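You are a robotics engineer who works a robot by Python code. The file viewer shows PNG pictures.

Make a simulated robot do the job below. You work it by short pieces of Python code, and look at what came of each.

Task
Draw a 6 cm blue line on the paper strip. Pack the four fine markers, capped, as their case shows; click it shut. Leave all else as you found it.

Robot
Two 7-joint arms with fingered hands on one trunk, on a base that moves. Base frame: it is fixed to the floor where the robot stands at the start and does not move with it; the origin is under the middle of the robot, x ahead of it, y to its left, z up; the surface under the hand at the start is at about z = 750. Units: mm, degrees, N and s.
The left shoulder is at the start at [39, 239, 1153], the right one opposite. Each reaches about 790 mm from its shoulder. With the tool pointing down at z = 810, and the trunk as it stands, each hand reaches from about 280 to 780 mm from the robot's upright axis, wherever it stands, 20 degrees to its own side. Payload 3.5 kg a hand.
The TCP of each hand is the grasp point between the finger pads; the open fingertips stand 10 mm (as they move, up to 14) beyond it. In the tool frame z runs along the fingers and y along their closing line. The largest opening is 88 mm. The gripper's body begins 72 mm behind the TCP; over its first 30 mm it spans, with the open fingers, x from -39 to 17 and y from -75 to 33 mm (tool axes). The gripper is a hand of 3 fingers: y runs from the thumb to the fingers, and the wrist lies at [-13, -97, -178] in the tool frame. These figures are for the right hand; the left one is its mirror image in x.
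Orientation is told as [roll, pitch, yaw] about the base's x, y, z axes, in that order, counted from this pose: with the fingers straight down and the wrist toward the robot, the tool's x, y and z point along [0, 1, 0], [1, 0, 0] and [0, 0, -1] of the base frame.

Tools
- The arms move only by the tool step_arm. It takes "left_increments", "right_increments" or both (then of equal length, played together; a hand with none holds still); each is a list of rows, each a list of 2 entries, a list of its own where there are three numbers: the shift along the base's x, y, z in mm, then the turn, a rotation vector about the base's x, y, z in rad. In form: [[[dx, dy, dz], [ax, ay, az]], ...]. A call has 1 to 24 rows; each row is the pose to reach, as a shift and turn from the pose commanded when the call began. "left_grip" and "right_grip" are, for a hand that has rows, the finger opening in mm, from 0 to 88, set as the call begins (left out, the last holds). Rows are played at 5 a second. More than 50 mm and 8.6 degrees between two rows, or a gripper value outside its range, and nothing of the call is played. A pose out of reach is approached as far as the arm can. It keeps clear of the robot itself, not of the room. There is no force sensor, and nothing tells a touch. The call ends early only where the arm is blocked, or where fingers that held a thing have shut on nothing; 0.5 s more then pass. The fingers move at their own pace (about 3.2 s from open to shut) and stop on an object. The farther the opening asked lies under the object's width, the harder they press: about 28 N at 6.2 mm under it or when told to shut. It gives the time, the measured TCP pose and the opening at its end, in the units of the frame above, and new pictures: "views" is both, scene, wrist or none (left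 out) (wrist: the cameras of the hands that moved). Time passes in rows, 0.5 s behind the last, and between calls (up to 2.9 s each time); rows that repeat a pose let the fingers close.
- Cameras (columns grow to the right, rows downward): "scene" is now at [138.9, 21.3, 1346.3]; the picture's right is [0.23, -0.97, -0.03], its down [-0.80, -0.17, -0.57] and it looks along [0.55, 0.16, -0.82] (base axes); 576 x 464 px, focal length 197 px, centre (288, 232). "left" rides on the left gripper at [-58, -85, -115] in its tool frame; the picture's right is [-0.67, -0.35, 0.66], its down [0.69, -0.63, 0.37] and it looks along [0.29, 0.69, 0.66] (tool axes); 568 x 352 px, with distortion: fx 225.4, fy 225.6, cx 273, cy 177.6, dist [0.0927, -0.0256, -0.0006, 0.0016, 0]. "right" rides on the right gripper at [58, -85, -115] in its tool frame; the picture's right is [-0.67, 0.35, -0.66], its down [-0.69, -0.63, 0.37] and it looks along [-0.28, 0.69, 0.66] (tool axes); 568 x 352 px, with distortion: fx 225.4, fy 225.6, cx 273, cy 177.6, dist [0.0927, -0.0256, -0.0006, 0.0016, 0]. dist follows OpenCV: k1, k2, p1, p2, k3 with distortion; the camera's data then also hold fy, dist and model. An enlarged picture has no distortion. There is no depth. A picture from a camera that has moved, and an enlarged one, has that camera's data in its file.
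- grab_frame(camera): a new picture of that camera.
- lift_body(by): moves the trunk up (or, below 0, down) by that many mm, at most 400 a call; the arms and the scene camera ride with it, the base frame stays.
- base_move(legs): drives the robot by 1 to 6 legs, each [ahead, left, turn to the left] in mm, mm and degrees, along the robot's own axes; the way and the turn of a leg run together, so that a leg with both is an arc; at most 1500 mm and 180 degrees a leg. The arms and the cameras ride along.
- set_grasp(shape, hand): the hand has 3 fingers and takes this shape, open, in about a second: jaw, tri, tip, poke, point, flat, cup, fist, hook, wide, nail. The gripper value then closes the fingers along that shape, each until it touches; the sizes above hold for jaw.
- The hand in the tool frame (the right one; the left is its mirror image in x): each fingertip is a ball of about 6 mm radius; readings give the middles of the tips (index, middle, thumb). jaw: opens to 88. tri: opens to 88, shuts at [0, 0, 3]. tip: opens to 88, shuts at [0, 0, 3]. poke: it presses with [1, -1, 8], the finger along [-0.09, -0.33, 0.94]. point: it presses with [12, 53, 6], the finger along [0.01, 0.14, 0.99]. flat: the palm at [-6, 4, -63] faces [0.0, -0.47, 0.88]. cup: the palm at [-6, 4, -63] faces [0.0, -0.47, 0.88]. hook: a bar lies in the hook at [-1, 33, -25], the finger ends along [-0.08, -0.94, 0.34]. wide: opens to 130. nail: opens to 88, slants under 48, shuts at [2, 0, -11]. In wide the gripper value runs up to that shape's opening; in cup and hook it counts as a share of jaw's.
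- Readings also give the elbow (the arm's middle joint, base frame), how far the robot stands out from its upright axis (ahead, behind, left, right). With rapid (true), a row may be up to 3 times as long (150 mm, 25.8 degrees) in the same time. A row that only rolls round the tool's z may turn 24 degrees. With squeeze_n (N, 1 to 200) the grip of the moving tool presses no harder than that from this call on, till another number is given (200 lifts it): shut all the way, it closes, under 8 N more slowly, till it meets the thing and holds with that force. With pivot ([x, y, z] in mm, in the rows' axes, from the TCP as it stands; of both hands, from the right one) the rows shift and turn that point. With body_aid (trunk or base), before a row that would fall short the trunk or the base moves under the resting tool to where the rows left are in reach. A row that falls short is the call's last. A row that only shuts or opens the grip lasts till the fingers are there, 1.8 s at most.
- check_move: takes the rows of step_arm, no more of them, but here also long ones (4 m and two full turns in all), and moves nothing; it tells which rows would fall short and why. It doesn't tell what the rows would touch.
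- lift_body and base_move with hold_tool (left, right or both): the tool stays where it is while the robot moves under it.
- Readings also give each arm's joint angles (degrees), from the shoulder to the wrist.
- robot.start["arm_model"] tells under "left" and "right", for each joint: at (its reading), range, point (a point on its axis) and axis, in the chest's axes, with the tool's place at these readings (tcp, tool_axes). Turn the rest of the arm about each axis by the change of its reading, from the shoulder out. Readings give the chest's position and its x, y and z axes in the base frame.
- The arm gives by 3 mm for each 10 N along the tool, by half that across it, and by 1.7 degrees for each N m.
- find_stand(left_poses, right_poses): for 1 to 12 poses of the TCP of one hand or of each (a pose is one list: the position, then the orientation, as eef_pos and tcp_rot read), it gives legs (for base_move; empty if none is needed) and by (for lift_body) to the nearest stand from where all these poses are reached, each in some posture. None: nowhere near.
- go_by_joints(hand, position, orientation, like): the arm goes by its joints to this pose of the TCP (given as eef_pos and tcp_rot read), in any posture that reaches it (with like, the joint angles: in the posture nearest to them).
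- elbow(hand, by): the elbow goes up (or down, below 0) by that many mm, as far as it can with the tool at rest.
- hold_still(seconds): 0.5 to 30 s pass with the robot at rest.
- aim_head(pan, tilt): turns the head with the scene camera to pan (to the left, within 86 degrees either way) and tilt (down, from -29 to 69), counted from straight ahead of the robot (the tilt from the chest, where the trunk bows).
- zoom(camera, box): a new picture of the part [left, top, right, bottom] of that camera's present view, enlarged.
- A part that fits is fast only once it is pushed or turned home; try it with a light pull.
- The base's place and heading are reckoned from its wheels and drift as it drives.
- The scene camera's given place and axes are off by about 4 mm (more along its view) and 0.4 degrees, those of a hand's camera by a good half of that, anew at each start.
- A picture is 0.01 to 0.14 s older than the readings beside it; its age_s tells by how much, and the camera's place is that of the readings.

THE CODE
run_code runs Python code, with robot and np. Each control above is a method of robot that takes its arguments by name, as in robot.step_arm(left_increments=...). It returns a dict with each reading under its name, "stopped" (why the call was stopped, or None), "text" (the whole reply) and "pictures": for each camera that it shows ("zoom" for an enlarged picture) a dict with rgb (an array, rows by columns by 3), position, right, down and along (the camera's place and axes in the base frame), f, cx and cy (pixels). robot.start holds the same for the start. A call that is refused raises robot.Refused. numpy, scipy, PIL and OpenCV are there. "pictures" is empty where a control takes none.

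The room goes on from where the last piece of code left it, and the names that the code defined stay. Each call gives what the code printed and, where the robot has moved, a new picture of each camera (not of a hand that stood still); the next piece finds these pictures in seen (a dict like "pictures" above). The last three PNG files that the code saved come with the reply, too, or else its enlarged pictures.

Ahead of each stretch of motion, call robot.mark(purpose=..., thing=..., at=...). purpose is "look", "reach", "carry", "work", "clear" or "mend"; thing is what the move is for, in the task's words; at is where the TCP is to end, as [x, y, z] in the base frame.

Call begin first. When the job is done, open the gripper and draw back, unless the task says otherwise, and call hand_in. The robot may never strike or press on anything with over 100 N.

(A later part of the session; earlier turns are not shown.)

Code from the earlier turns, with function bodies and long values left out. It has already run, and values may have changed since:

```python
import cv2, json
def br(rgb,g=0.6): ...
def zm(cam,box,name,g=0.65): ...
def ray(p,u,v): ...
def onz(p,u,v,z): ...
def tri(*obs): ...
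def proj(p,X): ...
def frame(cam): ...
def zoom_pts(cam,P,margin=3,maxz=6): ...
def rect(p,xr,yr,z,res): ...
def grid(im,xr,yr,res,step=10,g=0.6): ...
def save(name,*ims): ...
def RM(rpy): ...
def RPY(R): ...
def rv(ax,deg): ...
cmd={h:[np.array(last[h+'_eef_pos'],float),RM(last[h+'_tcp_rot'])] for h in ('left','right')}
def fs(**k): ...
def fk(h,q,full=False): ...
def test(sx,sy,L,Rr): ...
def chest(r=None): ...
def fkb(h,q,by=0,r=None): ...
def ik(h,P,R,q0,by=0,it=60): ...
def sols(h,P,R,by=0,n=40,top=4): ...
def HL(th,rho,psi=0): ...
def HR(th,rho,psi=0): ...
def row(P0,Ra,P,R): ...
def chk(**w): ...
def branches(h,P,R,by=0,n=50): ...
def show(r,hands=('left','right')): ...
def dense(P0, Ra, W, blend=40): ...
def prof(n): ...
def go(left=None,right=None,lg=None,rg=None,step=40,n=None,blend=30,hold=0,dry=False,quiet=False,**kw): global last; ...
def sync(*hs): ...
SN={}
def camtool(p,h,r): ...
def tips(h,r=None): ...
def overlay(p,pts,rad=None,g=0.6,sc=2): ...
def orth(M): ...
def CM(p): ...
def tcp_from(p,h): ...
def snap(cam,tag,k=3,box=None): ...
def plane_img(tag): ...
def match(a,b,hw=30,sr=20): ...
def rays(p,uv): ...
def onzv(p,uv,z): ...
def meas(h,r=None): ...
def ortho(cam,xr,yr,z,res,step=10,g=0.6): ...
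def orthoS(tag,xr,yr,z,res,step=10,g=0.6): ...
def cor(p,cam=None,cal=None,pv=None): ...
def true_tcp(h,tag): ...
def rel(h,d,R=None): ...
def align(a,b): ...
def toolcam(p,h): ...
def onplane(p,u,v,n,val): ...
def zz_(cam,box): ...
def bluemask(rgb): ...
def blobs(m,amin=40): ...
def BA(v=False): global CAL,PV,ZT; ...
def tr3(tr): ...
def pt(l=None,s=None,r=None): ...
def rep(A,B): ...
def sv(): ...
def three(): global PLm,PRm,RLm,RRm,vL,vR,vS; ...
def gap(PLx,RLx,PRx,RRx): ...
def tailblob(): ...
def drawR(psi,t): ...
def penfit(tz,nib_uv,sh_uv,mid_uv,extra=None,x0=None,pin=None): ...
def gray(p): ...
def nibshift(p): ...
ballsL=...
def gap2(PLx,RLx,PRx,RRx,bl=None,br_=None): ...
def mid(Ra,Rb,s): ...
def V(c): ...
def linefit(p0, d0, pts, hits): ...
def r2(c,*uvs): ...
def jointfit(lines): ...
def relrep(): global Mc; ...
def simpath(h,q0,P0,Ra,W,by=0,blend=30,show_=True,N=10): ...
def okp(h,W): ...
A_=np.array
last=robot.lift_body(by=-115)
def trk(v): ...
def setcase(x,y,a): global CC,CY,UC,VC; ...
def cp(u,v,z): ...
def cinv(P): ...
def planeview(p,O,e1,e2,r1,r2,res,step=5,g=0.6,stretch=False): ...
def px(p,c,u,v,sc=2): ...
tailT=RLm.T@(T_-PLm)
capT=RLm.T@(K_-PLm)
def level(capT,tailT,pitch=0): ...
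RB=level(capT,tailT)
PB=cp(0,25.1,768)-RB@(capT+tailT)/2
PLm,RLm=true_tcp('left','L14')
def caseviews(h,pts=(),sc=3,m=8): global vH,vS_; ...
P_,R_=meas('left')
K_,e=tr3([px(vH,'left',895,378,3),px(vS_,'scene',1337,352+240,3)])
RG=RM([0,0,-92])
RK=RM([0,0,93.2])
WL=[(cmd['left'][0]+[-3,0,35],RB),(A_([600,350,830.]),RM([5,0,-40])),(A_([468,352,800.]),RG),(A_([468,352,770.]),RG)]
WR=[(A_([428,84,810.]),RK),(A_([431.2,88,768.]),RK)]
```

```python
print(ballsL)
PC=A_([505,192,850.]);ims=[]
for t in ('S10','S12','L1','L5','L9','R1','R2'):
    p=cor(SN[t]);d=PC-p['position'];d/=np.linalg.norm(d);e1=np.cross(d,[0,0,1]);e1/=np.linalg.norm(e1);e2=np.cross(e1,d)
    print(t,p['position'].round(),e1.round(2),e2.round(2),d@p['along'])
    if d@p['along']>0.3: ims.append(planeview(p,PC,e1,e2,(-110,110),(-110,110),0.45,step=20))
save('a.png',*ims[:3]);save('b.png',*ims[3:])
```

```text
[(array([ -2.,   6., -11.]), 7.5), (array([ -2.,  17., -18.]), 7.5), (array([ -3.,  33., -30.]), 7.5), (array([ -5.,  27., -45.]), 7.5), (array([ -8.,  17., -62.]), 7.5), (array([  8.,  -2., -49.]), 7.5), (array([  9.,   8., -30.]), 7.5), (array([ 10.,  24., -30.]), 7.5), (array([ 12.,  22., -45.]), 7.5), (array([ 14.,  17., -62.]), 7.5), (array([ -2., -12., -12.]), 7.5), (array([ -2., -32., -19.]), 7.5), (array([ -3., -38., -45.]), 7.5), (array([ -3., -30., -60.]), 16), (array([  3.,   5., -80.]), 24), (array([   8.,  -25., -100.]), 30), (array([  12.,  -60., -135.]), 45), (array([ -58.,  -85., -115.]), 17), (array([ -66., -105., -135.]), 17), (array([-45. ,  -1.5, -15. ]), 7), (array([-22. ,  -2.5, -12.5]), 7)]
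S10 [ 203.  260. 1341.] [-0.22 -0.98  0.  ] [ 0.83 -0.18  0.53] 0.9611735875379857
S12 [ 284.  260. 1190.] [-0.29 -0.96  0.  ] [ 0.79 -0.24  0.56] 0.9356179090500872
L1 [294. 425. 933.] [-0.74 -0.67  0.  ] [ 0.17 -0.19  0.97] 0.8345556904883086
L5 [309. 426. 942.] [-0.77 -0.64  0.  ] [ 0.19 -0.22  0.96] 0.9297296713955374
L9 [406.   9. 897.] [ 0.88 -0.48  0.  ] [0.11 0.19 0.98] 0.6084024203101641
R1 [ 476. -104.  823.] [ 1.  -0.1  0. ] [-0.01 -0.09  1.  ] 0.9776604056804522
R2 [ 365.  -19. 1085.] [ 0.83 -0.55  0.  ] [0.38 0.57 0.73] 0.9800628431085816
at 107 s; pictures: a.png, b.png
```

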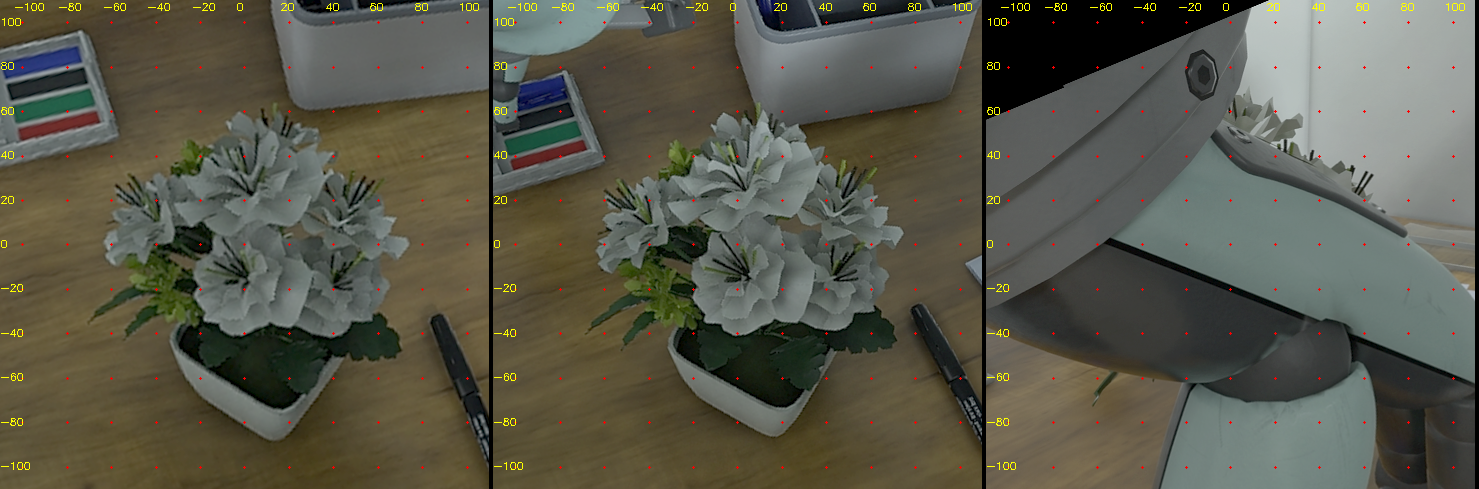

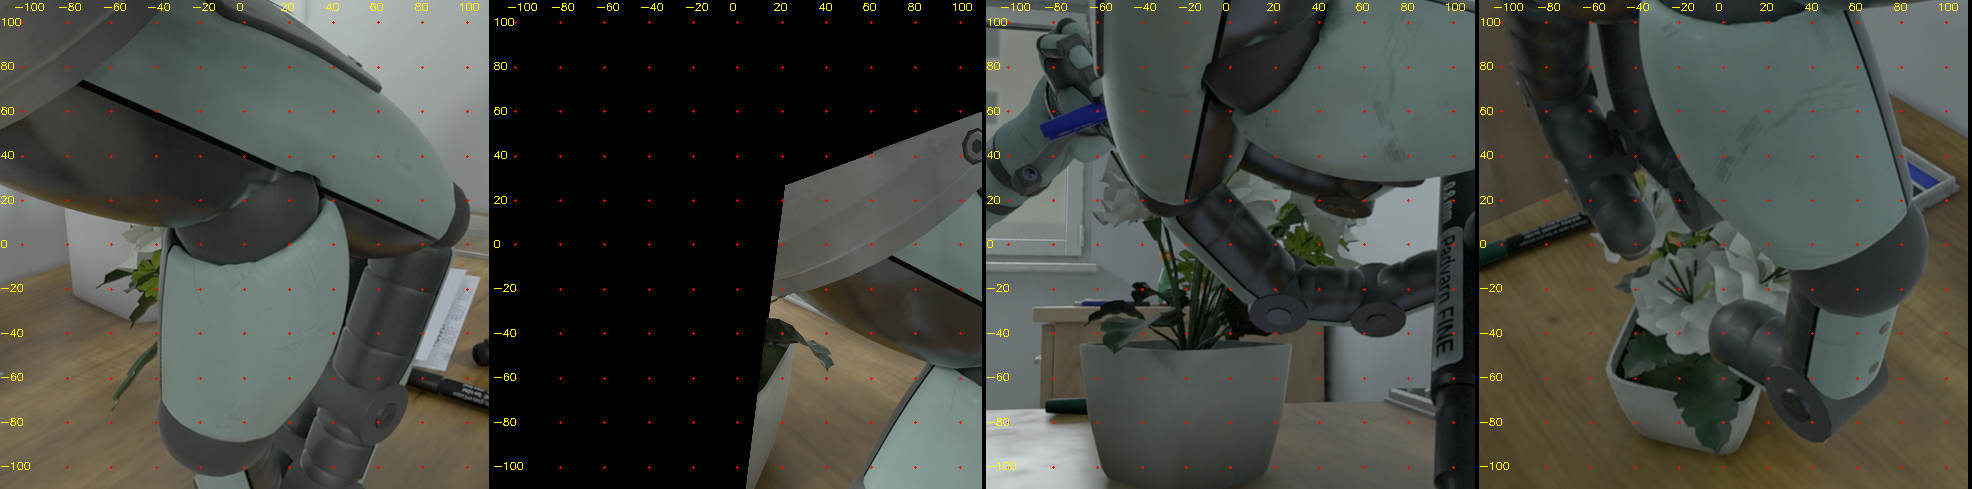

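```python
HB={'left':ballsL[:-2]+[(A_([13,-97,-178.]),55),(A_([-3,42,-33.]),8),(A_([-2,-40,-20.]),9)]}
HB['right']=[(a*[-1,1,1],r_) for a,r_ in HB['left']]
def boxd(P,lo,hi): return np.linalg.norm(np.maximum(np.maximum(A_(lo)-P,P-A_(hi)),0))
def obst(P):
    return {'plant':min(np.linalg.norm(P-[497,190,852])-72,np.linalg.norm(P-[468,135,805])-14,np.linalg.norm(P-[500,258,800])-15,np.hypot(max(np.hypot(P[0]-485,P[1]-190)-48,0),max(P[2]-815,0))),
            'holder':min(boxd(P,[640,-5,750],[730,128,835]),boxd(P,[670,85,750],[740,125,905])),'wall':min(772+(400-P[1])*0.07-P[0],P[1]+345)}
def clear(h,W,blend=30,load=(),q0=None,start=None,N=0):
    st=start or cmd[h]
    o=simpath(h,last[h+'_joint angles'] if q0 is None else q0,*st,W,blend=blend,show_=N>0,N=N or 10);P,R,L=dense(*st,W,blend);best={}
    for k,(q,ok,e) in enumerate(o):
        i=4*k+3;w=P[i]+R[i]@HB[h][-3][0]
        B=[('h%d'%j,P[i]+R[i]@a,r_) for j,(a,r_) in enumerate(HB[h])]+[('arm%.1f'%s,w+s*(e-w),55) for s in np.linspace(0.1,1,10)]+[('load',P[i]+R[i]@A_(a),r_) for a,r_ in load]
        for nm,c,r_ in B:
            for ob,d in obst(c).items():
                if d-r_<best.get(ob,[1e9])[0]: best[ob]=(round(d-r_),nm,k)
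    print(h,'len',round(L),'ok',all(x[1] for x in o),best,'min elbow z',round(min(x[2][2] for x in o)))
    return o
RG=RM([0,0,-92.2])
WL=[(cmd['left'][0]+[-2,3,45],RB),(A_([630,365,850.]),RM([6,0,-30])),(A_([475,352,810.]),RM([0,0,-88])),(A_([468.8,349.2,764.]),RG)]
WR=[(A_([428,84,810.]),RK),(A_([431.2,88,764.]),RK)]
clear('left',WL,N=5);clear('right',WR);go(left=WL,right=WR,dry=True);
```

```text
[115.  46. -98.  97.  84. -81. 104.] True [ 470.  553. 1097.]
    [112.  65. -94. 114.  79. -63.  76.] True [ 426.  641. 1104.]
    [108.  74. -92. 122.  85. -48.  45.] True [ 395.  680. 1098.]
    [104.  78. -92. 128. 101. -41.   9.] True [ 380.  696. 1088.]
    [ 94.  74. -91. 127. 110. -40. -19.] True [ 390.  694. 1050.]
left len 681 ok True {'plant': (38, 'h20', 98), 'holder': (52, 'h18', 0), 'wall': (15, 'h20', 0)} min elbow z 1050
right len 98 ok True {'plant': (14, 'h8', 99), 'holder': (159, 'h16', 99), 'wall': (12, 'arm1.0', 1)} min elbow z 939
20 rows: every row is in reach
left fingertips at the last pose, as now bent (base frame): [[467.0, 333.0, 774.0], [477.0, 353.0, 803.0], [469.0, 368.0, 775.0]]
right fingertips at the last pose, as now bent (base frame): [[431.0, 107.0, 774.0], [440.0, 86.0, 803.0], [433.0, 70.0, 775.0]]
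at 107 s; pictures: scene
```

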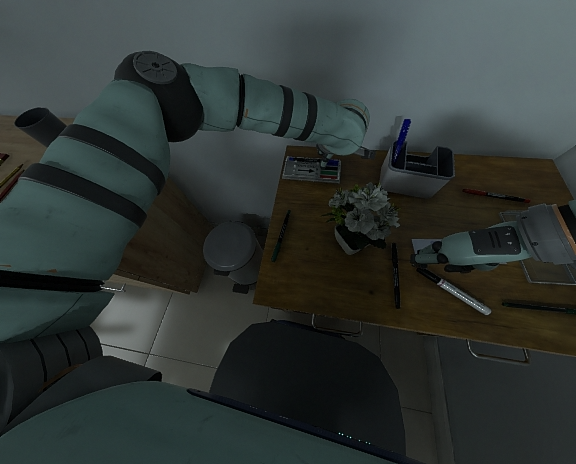

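```python
robot.mark(purpose='reach',thing='green fine marker (left hand) and black fine marker (right hand)',at=[469,349,745])
r=go(left=WL,right=WR,lg=26,squeeze_n=6)
snap('left','L16',3);snap('right','R4',3);match('L16','S12');match('L16','L6');match('R4','R3');match('R4','S12');BA()
for h,t in(('left','L16'),('right','R4')): P_,R_=true_tcp(h,t);print(h,P_,RPY(R_),P_-cmd[h][0])
save('a.png',orthoS('L16',(380,560),(310,400),755.5,0.2),orthoS('R4',(340,520),(50,140),755.5,0.2))
```

```text
left err [ 1.17  0.43 -0.14] [ 0.1  -0.02  0.1 ]
right err [-0.73  0.6  -2.11] [-0.07  0.    0.24]
t 112.5 stopped: None chest [123.8, 240.9, 1026.6]
left [471.4, 351.7, 763.1] [0.1, 0.0, -92.1] w 25.9 [[-1.0, 18.9, -9.4], [6.9, -2.8, -40.1], [-1.6, -19.4, -12.1]] q [94.0, 73.4, -90.9, 126.9, 109.6, -40.3, -18.0] elb [386.3, 696.0, 1046.5]
right [431.7, 88.5, 761.4] [-0.1, 0.0, 93.4] w 25.9 [[1.2, 18.8, -11.0], [-7.0, -2.8, -40.4], [1.0, -18.7, -11.7]] q [47.0, 73.2, -39.2, 134.2, 110.0, -69.7, -12.1] elb [309.2, -258.7, 942.7]
["left joints allow a turn about the tool's z of: [240.0, -10.0]", "right joints allow a turn about the tool's z of: [30.0, -220.0]"]
L16 S12 144
L16 L6 38
R4 R3 73
R4 S12 63
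{'left': array([ 1.38, -2.19, -2.59, -0.1 ,  0.04,  0.19]), 'right': array([ 1.17,  1.03,  0.15,  0.09, -0.16,  0.18]), 'scene': array([-0.57,  0.57,  6.02,  0.15,  0.25,  0.15])} 750.220977624008
left [470.21 349.55 763.47] [  0.02   0.07 -92.05] [ 1.41  0.35 -0.53]
right [431.39  88.93 762.3 ] [-0.    0.06 93.43] [ 0.19  0.93 -1.7 ]
at 113 s; pictures: scene, right, left, a.png
```

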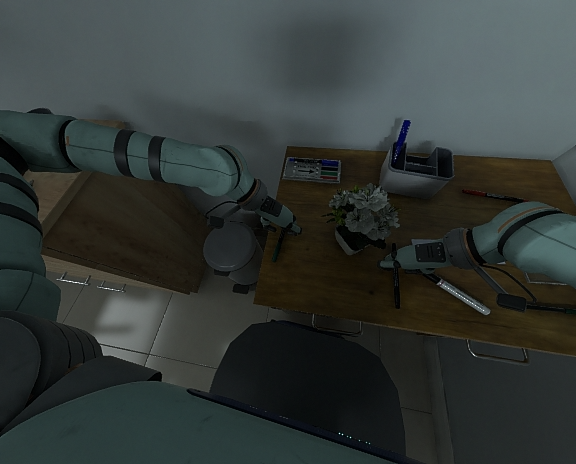

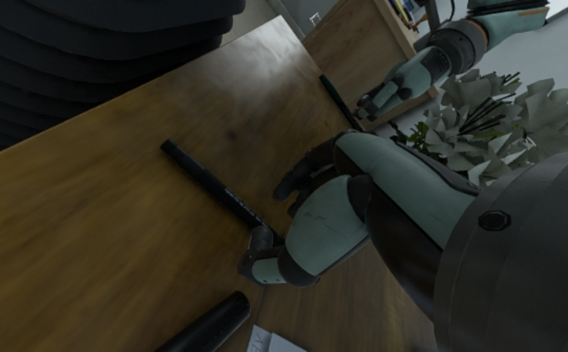

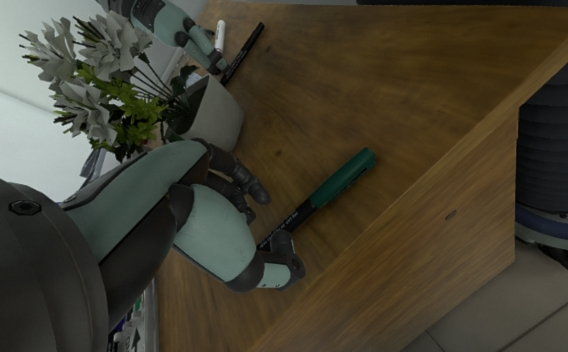

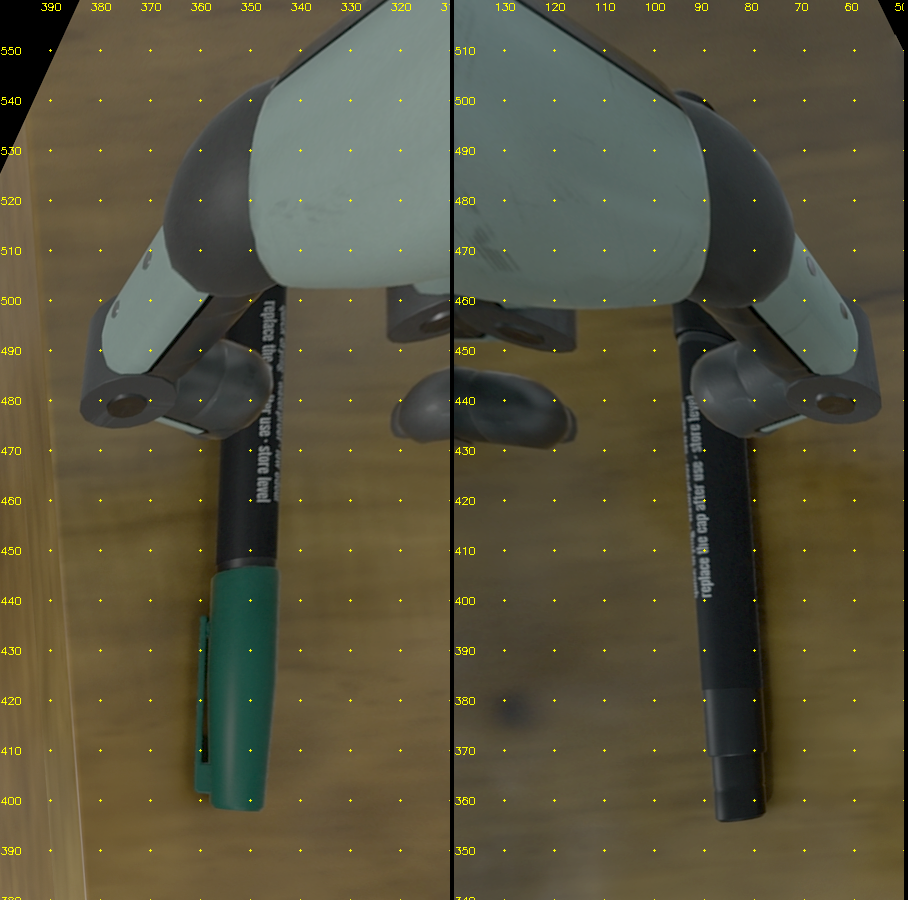

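```python
r=go(left=rel('left',[-1.2,0,-18.6]),right=rel('right',[0,-0.8,-17.6]),n=4)
r=go(left=rel('left',[0,0,0]),right=rel('right',[0,0,0]),n=1,lg=0,rg=0,squeeze_n=6)
def pinch(h):
    P_,R_=meas(h);return overlay(cor(zoom_pts(h,[P_+R_@A_(a) for a in([-25,-25,-10],[25,25,-10],[-25,25,-10],[25,-25,-10])],2),h),tips(h))[:,150:1000]
save('a.png',pinch('left'),pinch('right'))
def sidev(cam,h):
    P_,R_=meas(h);return cv2.resize(br(zoom_pts(cam,[P_+[0,0,15]],2)['rgb'],0.5),None,fx=1.5,fy=1.5,interpolation=cv2.INTER_CUBIC)
save('b.png',sidev('right','left'),sidev('left','right'))
```

```text
left err [ 0.28 -0.03 -2.19] [ 0.03 -0.05  0.19]
right err [ 1.67  3.53 -0.62] [-0.07  0.01  0.17]
t 113.8 stopped: None chest [123.4, 240.9, 1026.8]
left [468.4, 350.2, 745.5] [0.1, -0.1, -92.1] w 26.3 [[-0.2, 19.3, -11.1], [6.9, -2.8, -40.1], [-1.6, -19.4, -12.1]] q [91.5, 72.1, -91.7, 125.9, 106.0, -38.4, -18.2] elb [389.9, 693.5, 1038.8]
right [434.5, 88.9, 745.3] [-0.1, -0.1, 93.4] w 26.2 [[2.0, 19.2, -11.2], [-7.0, -2.8, -40.4], [1.0, -18.7, -11.7]] q [45.3, 71.6, -40.3, 132.6, 107.5, -69.0, -13.8] elb [306.2, -255.5, 931.2]
["left joints allow a turn about the tool's z of: [240.0, -10.0]", "right joints allow a turn about the tool's z of: [30.0, -220.0]"]
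left err [ 0.18 -0.26 -2.64] [ 0.07 -0.06  0.18]
right err [ 2.19  3.33 -1.11] [-0.07 -0.    0.17]
t 116.3 stopped: None chest [123.0, 240.9, 1026.3]
left [468.3, 349.9, 745.0] [0.2, -0.1, -92.1] w 6.4 [[-3.1, 7.6, -10.6], [7.1, -2.9, -48.2], [-1.4, -11.7, -11.8]] q [91.5, 72.0, -91.7, 125.9, 105.9, -38.4, -18.1] elb [387.9, 692.6, 1039.6]
right [434.9, 88.7, 744.9] [-0.1, -0.1, 93.4] w 5.5 [[3.1, 5.3, -10.4], [-7.7, -1.8, -49.0], [1.3, -10.5, -12.2]] q [45.3, 71.5, -40.3, 132.4, 107.6, -69.0, -14.0] elb [305.5, -255.4, 926.6]
["left joints allow a turn about the tool's z of: [240.0, -10.0]", "right joints allow a turn about the tool's z of: [30.0, -220.0]"]
at 116 s; pictures: scene, right, left, a.png, b.png
```

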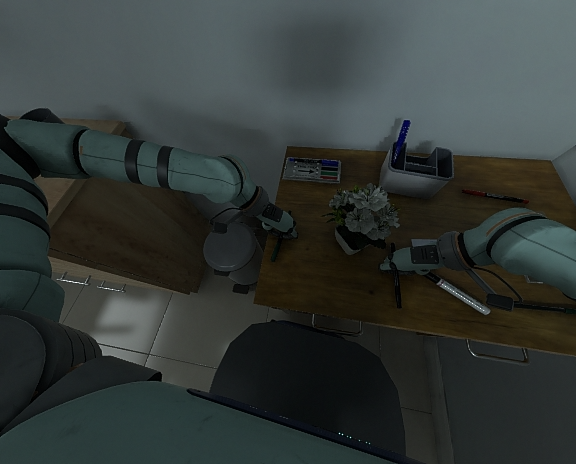

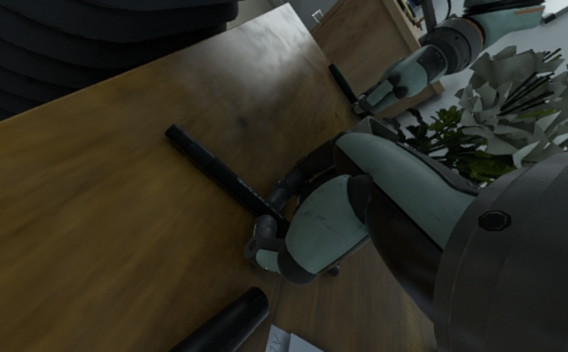

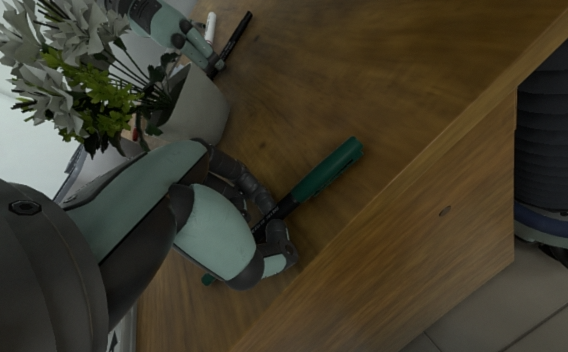

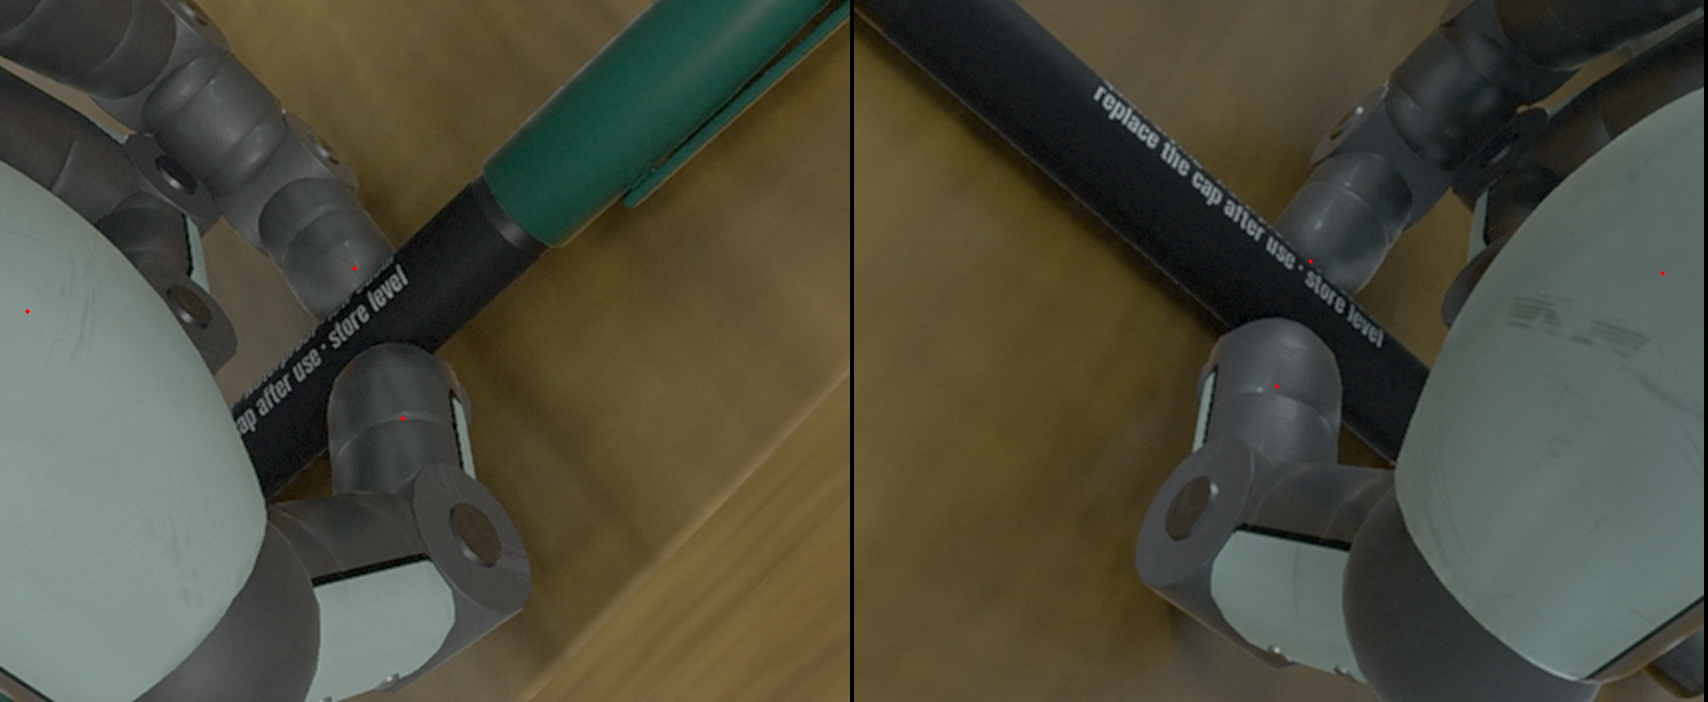

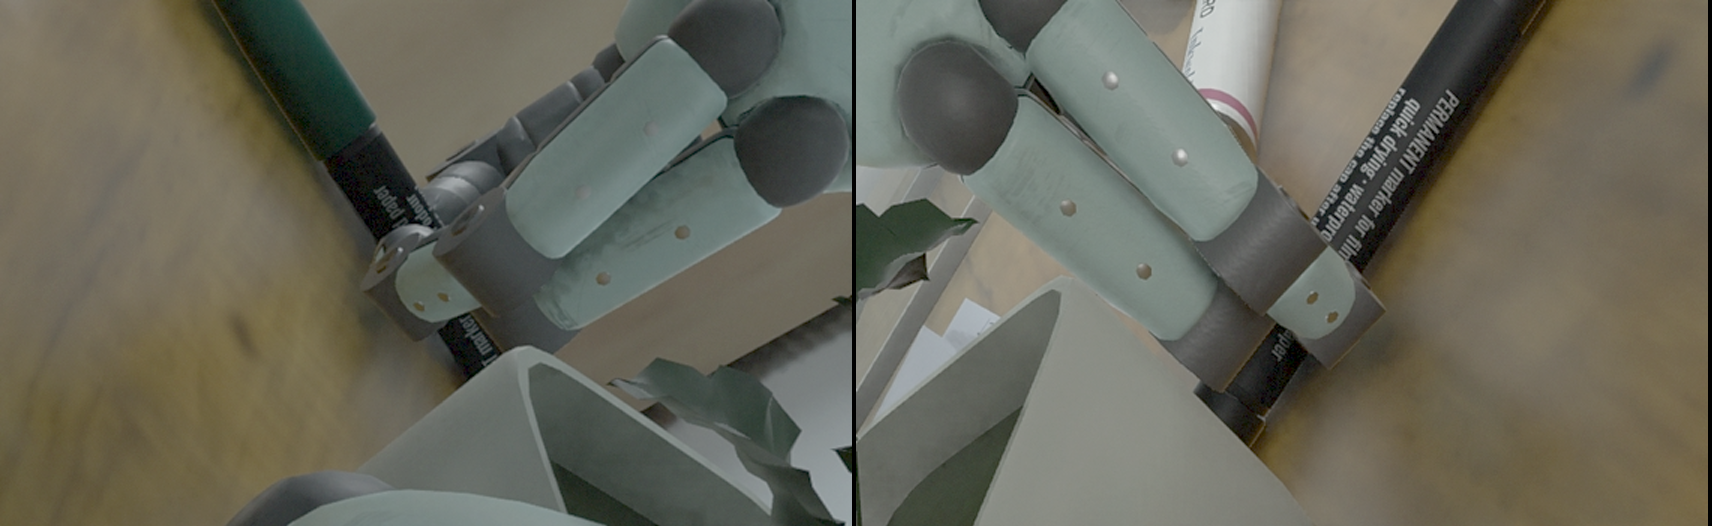

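```python
robot.mark(purpose='carry',thing='green fine marker (left hand) and black fine marker (right hand)',at=[679,315,758])
r=go(left=rel('left',[0,0,28]),right=rel('right',[0,0,28]),n=4)
snap('scene','S13',3);snap('left','L17',3);snap('right','R5',3)
for a,b in(('S13','S12'),('L17','L16'),('L17','S13'),('R5','R4'),('R5','S13')):match(a,b)
BA()
def endviews(h,tag,ends,cams,w=210):
    # returns zooms; mosaic rows = ends, cols = cams, each tile 2w x 2w at 2x, centred on the predicted point
    P_,R_=true_tcp(h,tag);out={};rows=[]
    for i,e in enumerate(ends):
        Xw=P_+R_@A_(e,float);tl=[]
        for c in cams:
            z=zoom_pts(c,[Xw],2);q=cor(z,c);u,v=np.round(proj(q,Xw)[0]).astype(int)
            im=cv2.resize(br(z['rgb'],0.5),None,fx=2,fy=2,interpolation=cv2.INTER_CUBIC)
            im=cv2.warpAffine(im,np.float32([[1,0,w-2*u],[0,1,w-2*v]]),(2*w,2*w));cv2.circle(im,(w,w),2,(255,0,0),-1)
            out[i,c]=(z,u,v,w,i,cams.index(c));tl.append(im)
        rows.append(np.hstack(tl))
    return out,np.vstack(rows)
def epx(out,i,c,U,V):
    z,u,v,w,r_,c_=out[i,c];return px(z,c,U-2*w*c_-w+2*u,V-2*w*r_-w+2*v)
cams=['left','scene','right']
oG,im=endviews('left','L17',[[-69.5,-2,-11],[72,-2,-11]],cams,260);save('a.png',im)
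oK,im=endviews('right','R5',[[-65,-2.5,-11],[77,-2.5,-11]],cams,260);save('b.png',im)
```

```text
left err [ 1.67  0.38 -2.13] [0.08 0.   0.19]
right err [ 2.3   0.65 -1.48] [-0.12 -0.    0.29]
t 117.6 stopped: None chest [123.3, 240.9, 1027.5]
left [469.3, 351.2, 772.9] [0.1, 0.0, -92.1] w 6.2 [[-3.1, 7.6, -10.6], [6.7, -1.6, -49.0], [-1.4, -11.7, -11.8]] q [94.5, 74.1, -89.9, 127.7, 110.5, -41.3, -17.3] elb [384.6, 701.7, 1053.7]
right [433.3, 89.0, 773.7] [-0.1, -0.1, 93.4] w 5.5 [[2.8, 7.1, -11.0], [-7.7, -1.8, -49.0], [1.3, -10.5, -12.2]] q [48.4, 74.6, -38.4, 134.4, 112.6, -70.0, -12.1] elb [309.5, -259.8, 950.0]
["left joints allow a turn about the tool's z of: [250.0, -10.0]", "right joints allow a turn about the tool's z of: [30.0, -220.0]"]
S13 S12 476
L17 L16 155
L17 S13 150
R5 R4 78
R5 S13 67
{'left': array([ 1.43, -2.23, -2.63, -0.09,  0.04,  0.2 ]), 'right': array([ 1.1 ,  1.09, -0.19,  0.08, -0.14,  0.2 ]), 'scene': array([-0.5 ,  0.61,  5.86,  0.15,  0.25,  0.16])} 750.155593263138
at 118 s; pictures: scene, right, left, a.png, b.png
```

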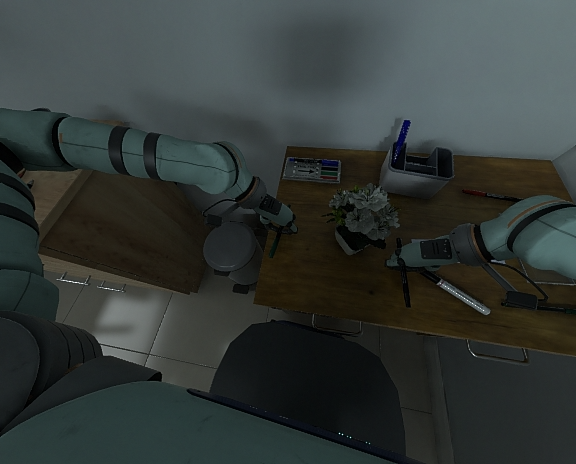

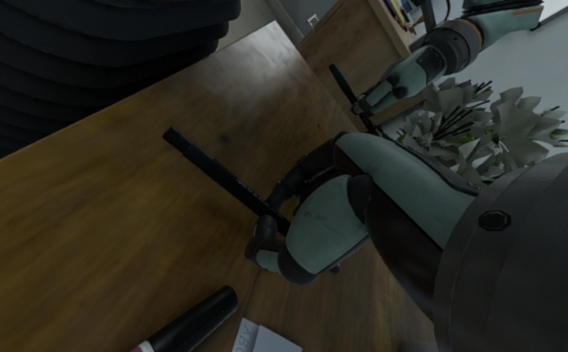

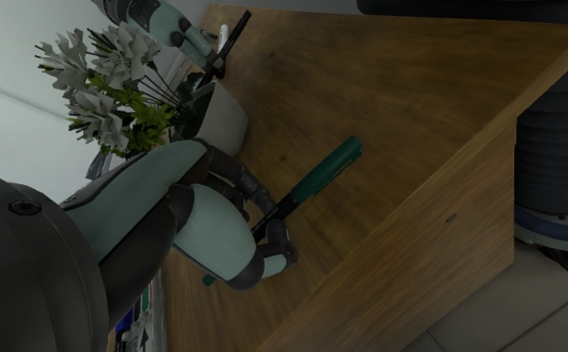

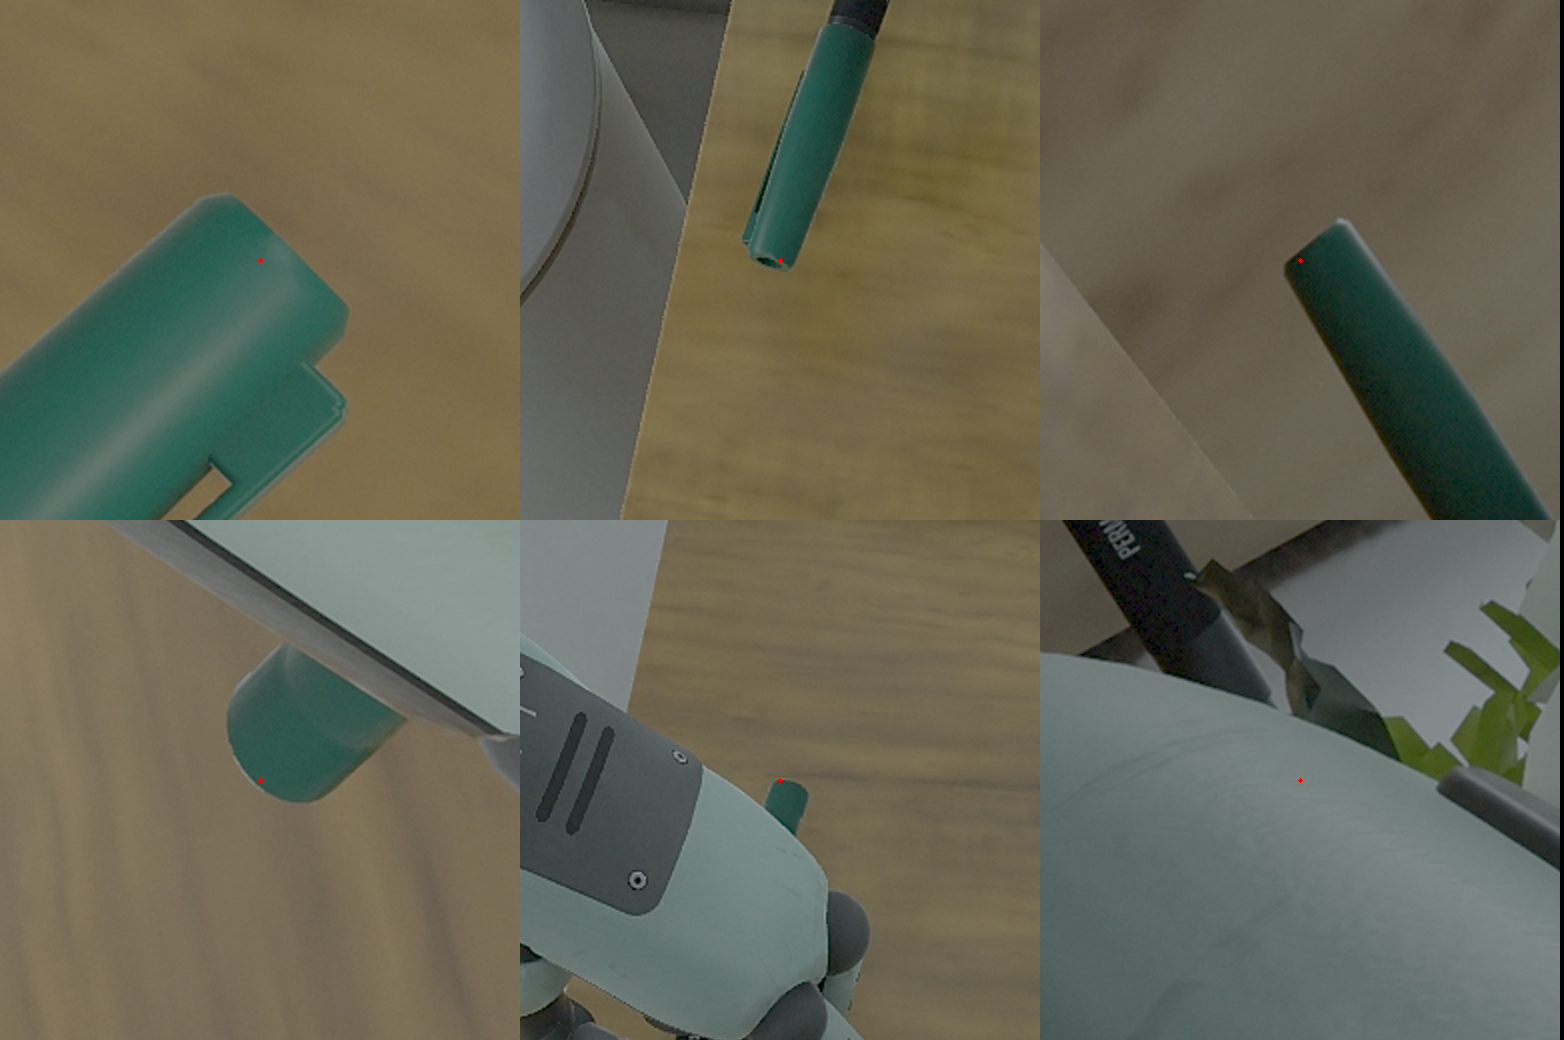

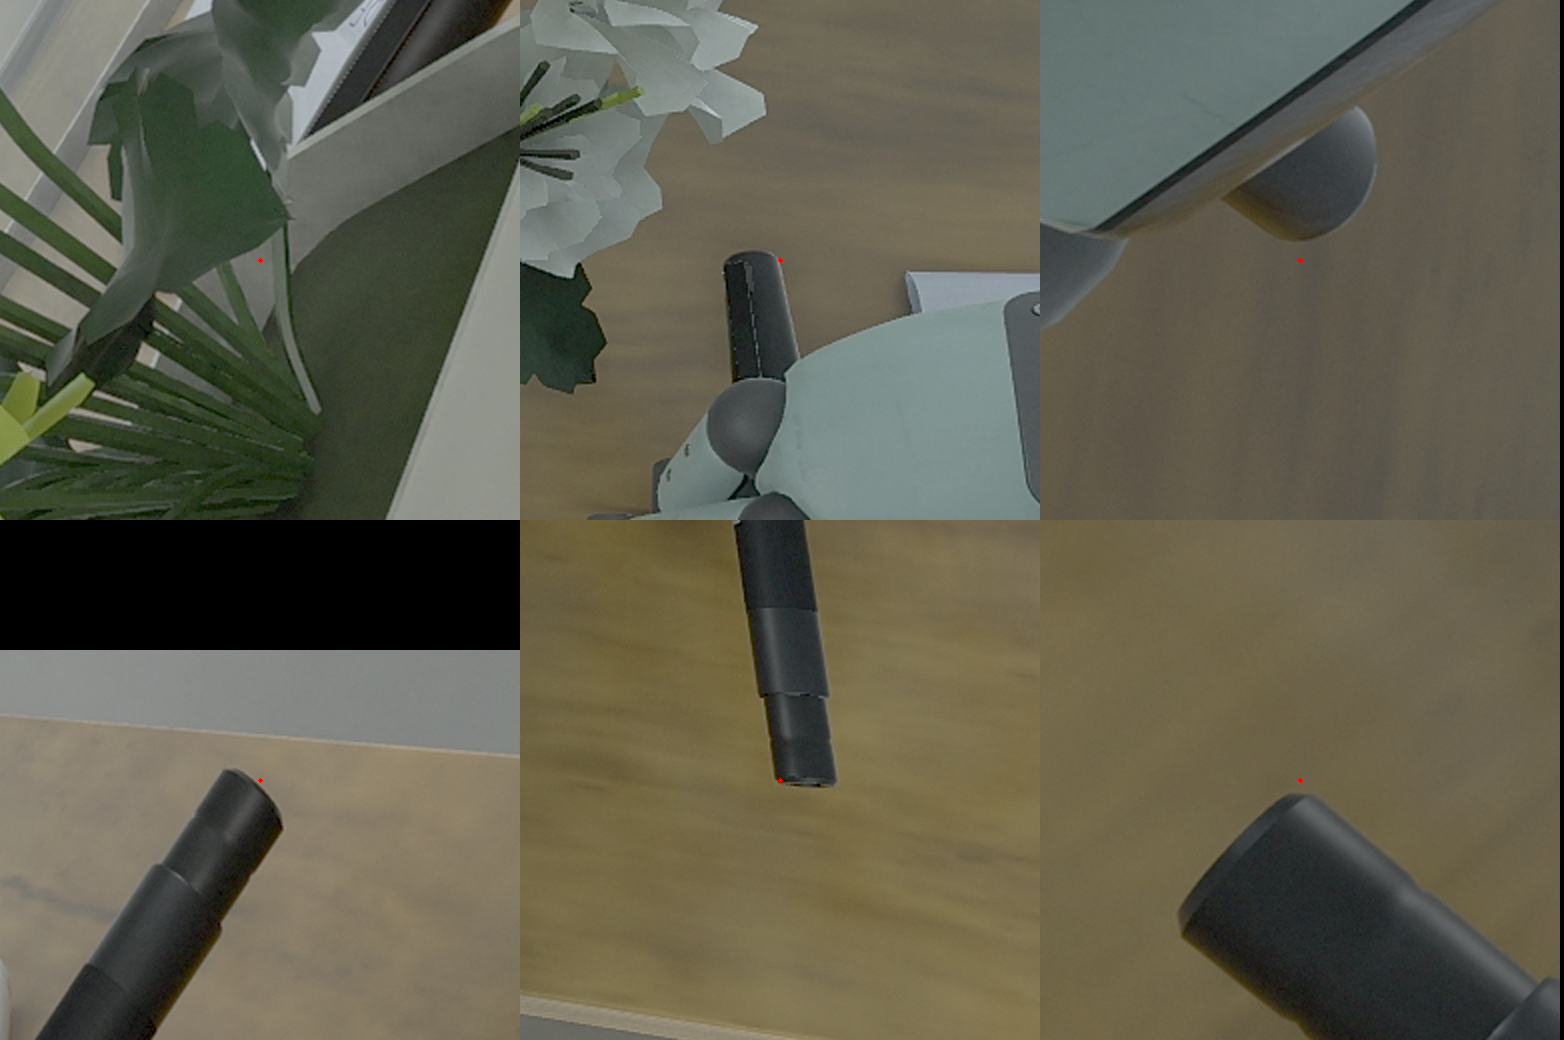

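```python
def ends_tool(h,tag,o,capobs,tailobs):
    P_,R_=true_tcp(h,tag);res=[]
    for i,ob in enumerate((capobs,tailobs)):
        Xw,e=tr3([epx(o,i,c,*uv) for c,uv in ob.items()]);res.append(R_.T@(Xw-P_));print(res[-1],e,cinv(Xw))
    print('len',np.linalg.norm(res[0]-res[1]));return res
gC,gT=ends_tool('left','L17',oG,dict(left=(290,250),scene=(769,262),right=(1312,243)),dict(left=(280,745),scene=(791,788)))
kC,kT=ends_tool('right','R5',oK,dict(scene=(750,262),right=(1322,172)),dict(left=(255,797),scene=(806,783),right=(1237,853)))
RGp=level(gC,gT);PGp=cp(0,-8.35,769)-RGp@(gC+gT)/2;print(PGp,RPY(RGp))
RKp=level(kC,kT);PKp=cp(0,8.35,774)-RKp@(kC+kT)/2;print(PKp,RPY(RKp))
ld=lambda a,b:[(a+s*(b-a),6) for s in np.linspace(0,1,7)]
WL=[(A_([490,362,800.]),RM([0,0,-84])),(A_([645,355,810.]),RM([0,0,-25])),(PGp+[0,0,32],RGp),(PGp+[0,0,11],RGp)]
WR=[(A_([425,80,860.]),RM([0,0,90])),(A_([435,95,945.]),RM([0,0,80]))]
clear('left',WL,load=ld(gC,gT),N=5);o=clear('right',WR,load=ld(kC,kT),N=5)
WR2=[(A_([520,215,950.]),RM([0,0,50])),(A_([660,315,900.]),RM([0,0,15])),(PKp+[0,0,40],RKp),(PKp,RKp)]
clear('right',WR2,load=ld(kC,kT),N=5,q0=o[-1][0],start=WR[-1]);
```

```text
[-70.41  -3.82 -12.46] [0.2, 0.3, 0.4] [  58.33 -283.9   784.13]
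[71.75  0.3  -9.29] [0.1, 0.1] [  40.5  -142.8   781.07]
len 142.2462924073706
[-64.02   2.79 -11.84] [0.3, 0.3] [-209.66 -201.51  785.33]
[76.43 -6.8  -9.37] [0.2, 0.2, 0.2] [-219.12 -341.97  782.86]
len 140.79672534129034
[679.06 314.22 758.11] [ 1.28 -0.02  5.16]
[695.89 309.48 763.28] [ 1.    0.03 -0.41]
    [100.  76. -91. 125. 102. -39.   5.] True [ 381.  698. 1076.]
    [102.  72. -92. 120.  85. -42.  37.] True [ 397.  682. 1077.]
    [103.  66. -91. 112.  76. -52.  66.] True [ 420.  657. 1074.]
    [105.  56. -92. 105.  74. -67.  94.] True [ 449.  613. 1069.]
    [106.  44. -95.  96.  75. -78. 115.] True [ 473.  559. 1051.]
left len 587 ok True {'plant': (19, 'h18', 99), 'holder': (109, 'load', 97), 'wall': (49, 'h20', 99)} min elbow z 1051
    [ 51.  78. -36. 137. 117. -70.  -8.] True [ 312. -266.  974.]
    [ 55.  82. -33. 139. 123. -71.  -5.] True [ 310. -270.  998.]
    [ 60.  85. -31. 139. 128. -72.  -0.] True [ 312. -271. 1020.]
    [ 67.  86. -31. 139. 132. -74.   7.] True [ 318. -267. 1038.]
    [ 74.  86. -31. 138. 135. -77.  15.] True [ 326. -262. 1055.]
right len 173 ok True {'plant': (15, 'h7', 0), 'holder': (139, 'load', 0), 'wall': (19, 'arm1.0', 41)} min elbow z 950
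    [ 91.  69. -47. 132. 114. -82.  49.] True [ 407. -200. 1053.]
    [102.  54. -58. 120. 101. -89.  74.] True [ 457. -126. 1063.]
    [106.  40. -66. 101.  91. -93.  88.] True [ 482.  -52. 1058.]
    [106.  27. -72.  82.  83. -93.  99.] True [ 489.   11. 1036.]
    [ 98.  20. -78.  71.  72. -86. 106.] True [483.  35. 982.]
right len 521 ok True {'plant': (-8, 'arm0.4', 99), 'holder': (89, 'arm0.4', 99), 'wall': (30, 'arm1.0', 0)} min elbow z 982
at 118 s; pictures: none, as the robot has not moved
```

```python
robot.mark(purpose='carry',thing='green fine marker',at=PGp.round().tolist())
r=go(left=WL,right=WR,step=36)
snap('left','L18',3);snap('scene','S14',3)
for a,b in(('S14','S13'),('L18','L14'),('L18','L13'),('L18','S14')):match(a,b)
BA()
P_,R_=true_tcp('left','L18');print(P_-cmd['left'][0],cinv(P_+R_@gT),cinv(P_+R_@gC))
caseviews('left',[P_+R_@gT,P_+R_@gC])
oG,im=endviews('left','L18',[gC,gT],cams,220);save('c.png',im)
```

```text
left err [ 0.24  0.17 -2.41] [-0.21 -0.14  0.08]
right err [ 1.87  1.02 -3.42] [ 0.1  -0.04  0.42]
t 122.0 stopped: None chest [124.4, 240.1, 1024.3]
left [681.8, 314.7, 767.7] [1.1, -0.1, 5.2] w 6.2 [[-3.1, 7.6, -10.6], [6.7, -1.6, -49.0], [-1.4, -11.7, -11.8]] q [108.0, 44.7, -97.8, 96.6, 75.8, -77.1, 116.4] elb [471.2, 561.4, 1058.9]
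right [437.6, 96.2, 943.7] [-0.1, -0.1, 80.5] w 5.6 [[2.8, 7.1, -11.0], [-7.7, -1.8, -49.0], [1.3, -10.5, -12.2]] q [75.1, 86.0, -30.8, 137.6, 135.7, -76.7, 14.4] elb [327.4, -260.5, 1054.1]
["left joints allow a turn about the tool's z of: [140.0, -90.0]", "right joints allow a turn about the tool's z of: [20.0, -40.0]"]
S14 S13 370
L18 L14 26
L18 L13 42
L18 S14 29
{'left': array([ 1.47, -2.29, -2.62, -0.1 ,  0.03,  0.2 ]), 'right': array([ 1.08,  1.1 , -0.18,  0.09, -0.14,  0.19]), 'scene': array([-0.45,  0.63,  5.81,  0.15,  0.24,  0.15])} 750.1236794935879
[ 0.9  -0.31 -1.87] [ 70.79  -7.55 777.88] [-71.45  -7.47 778.36]
at 122 s; pictures: scene, right, left, a.png, b.png, c.png
```

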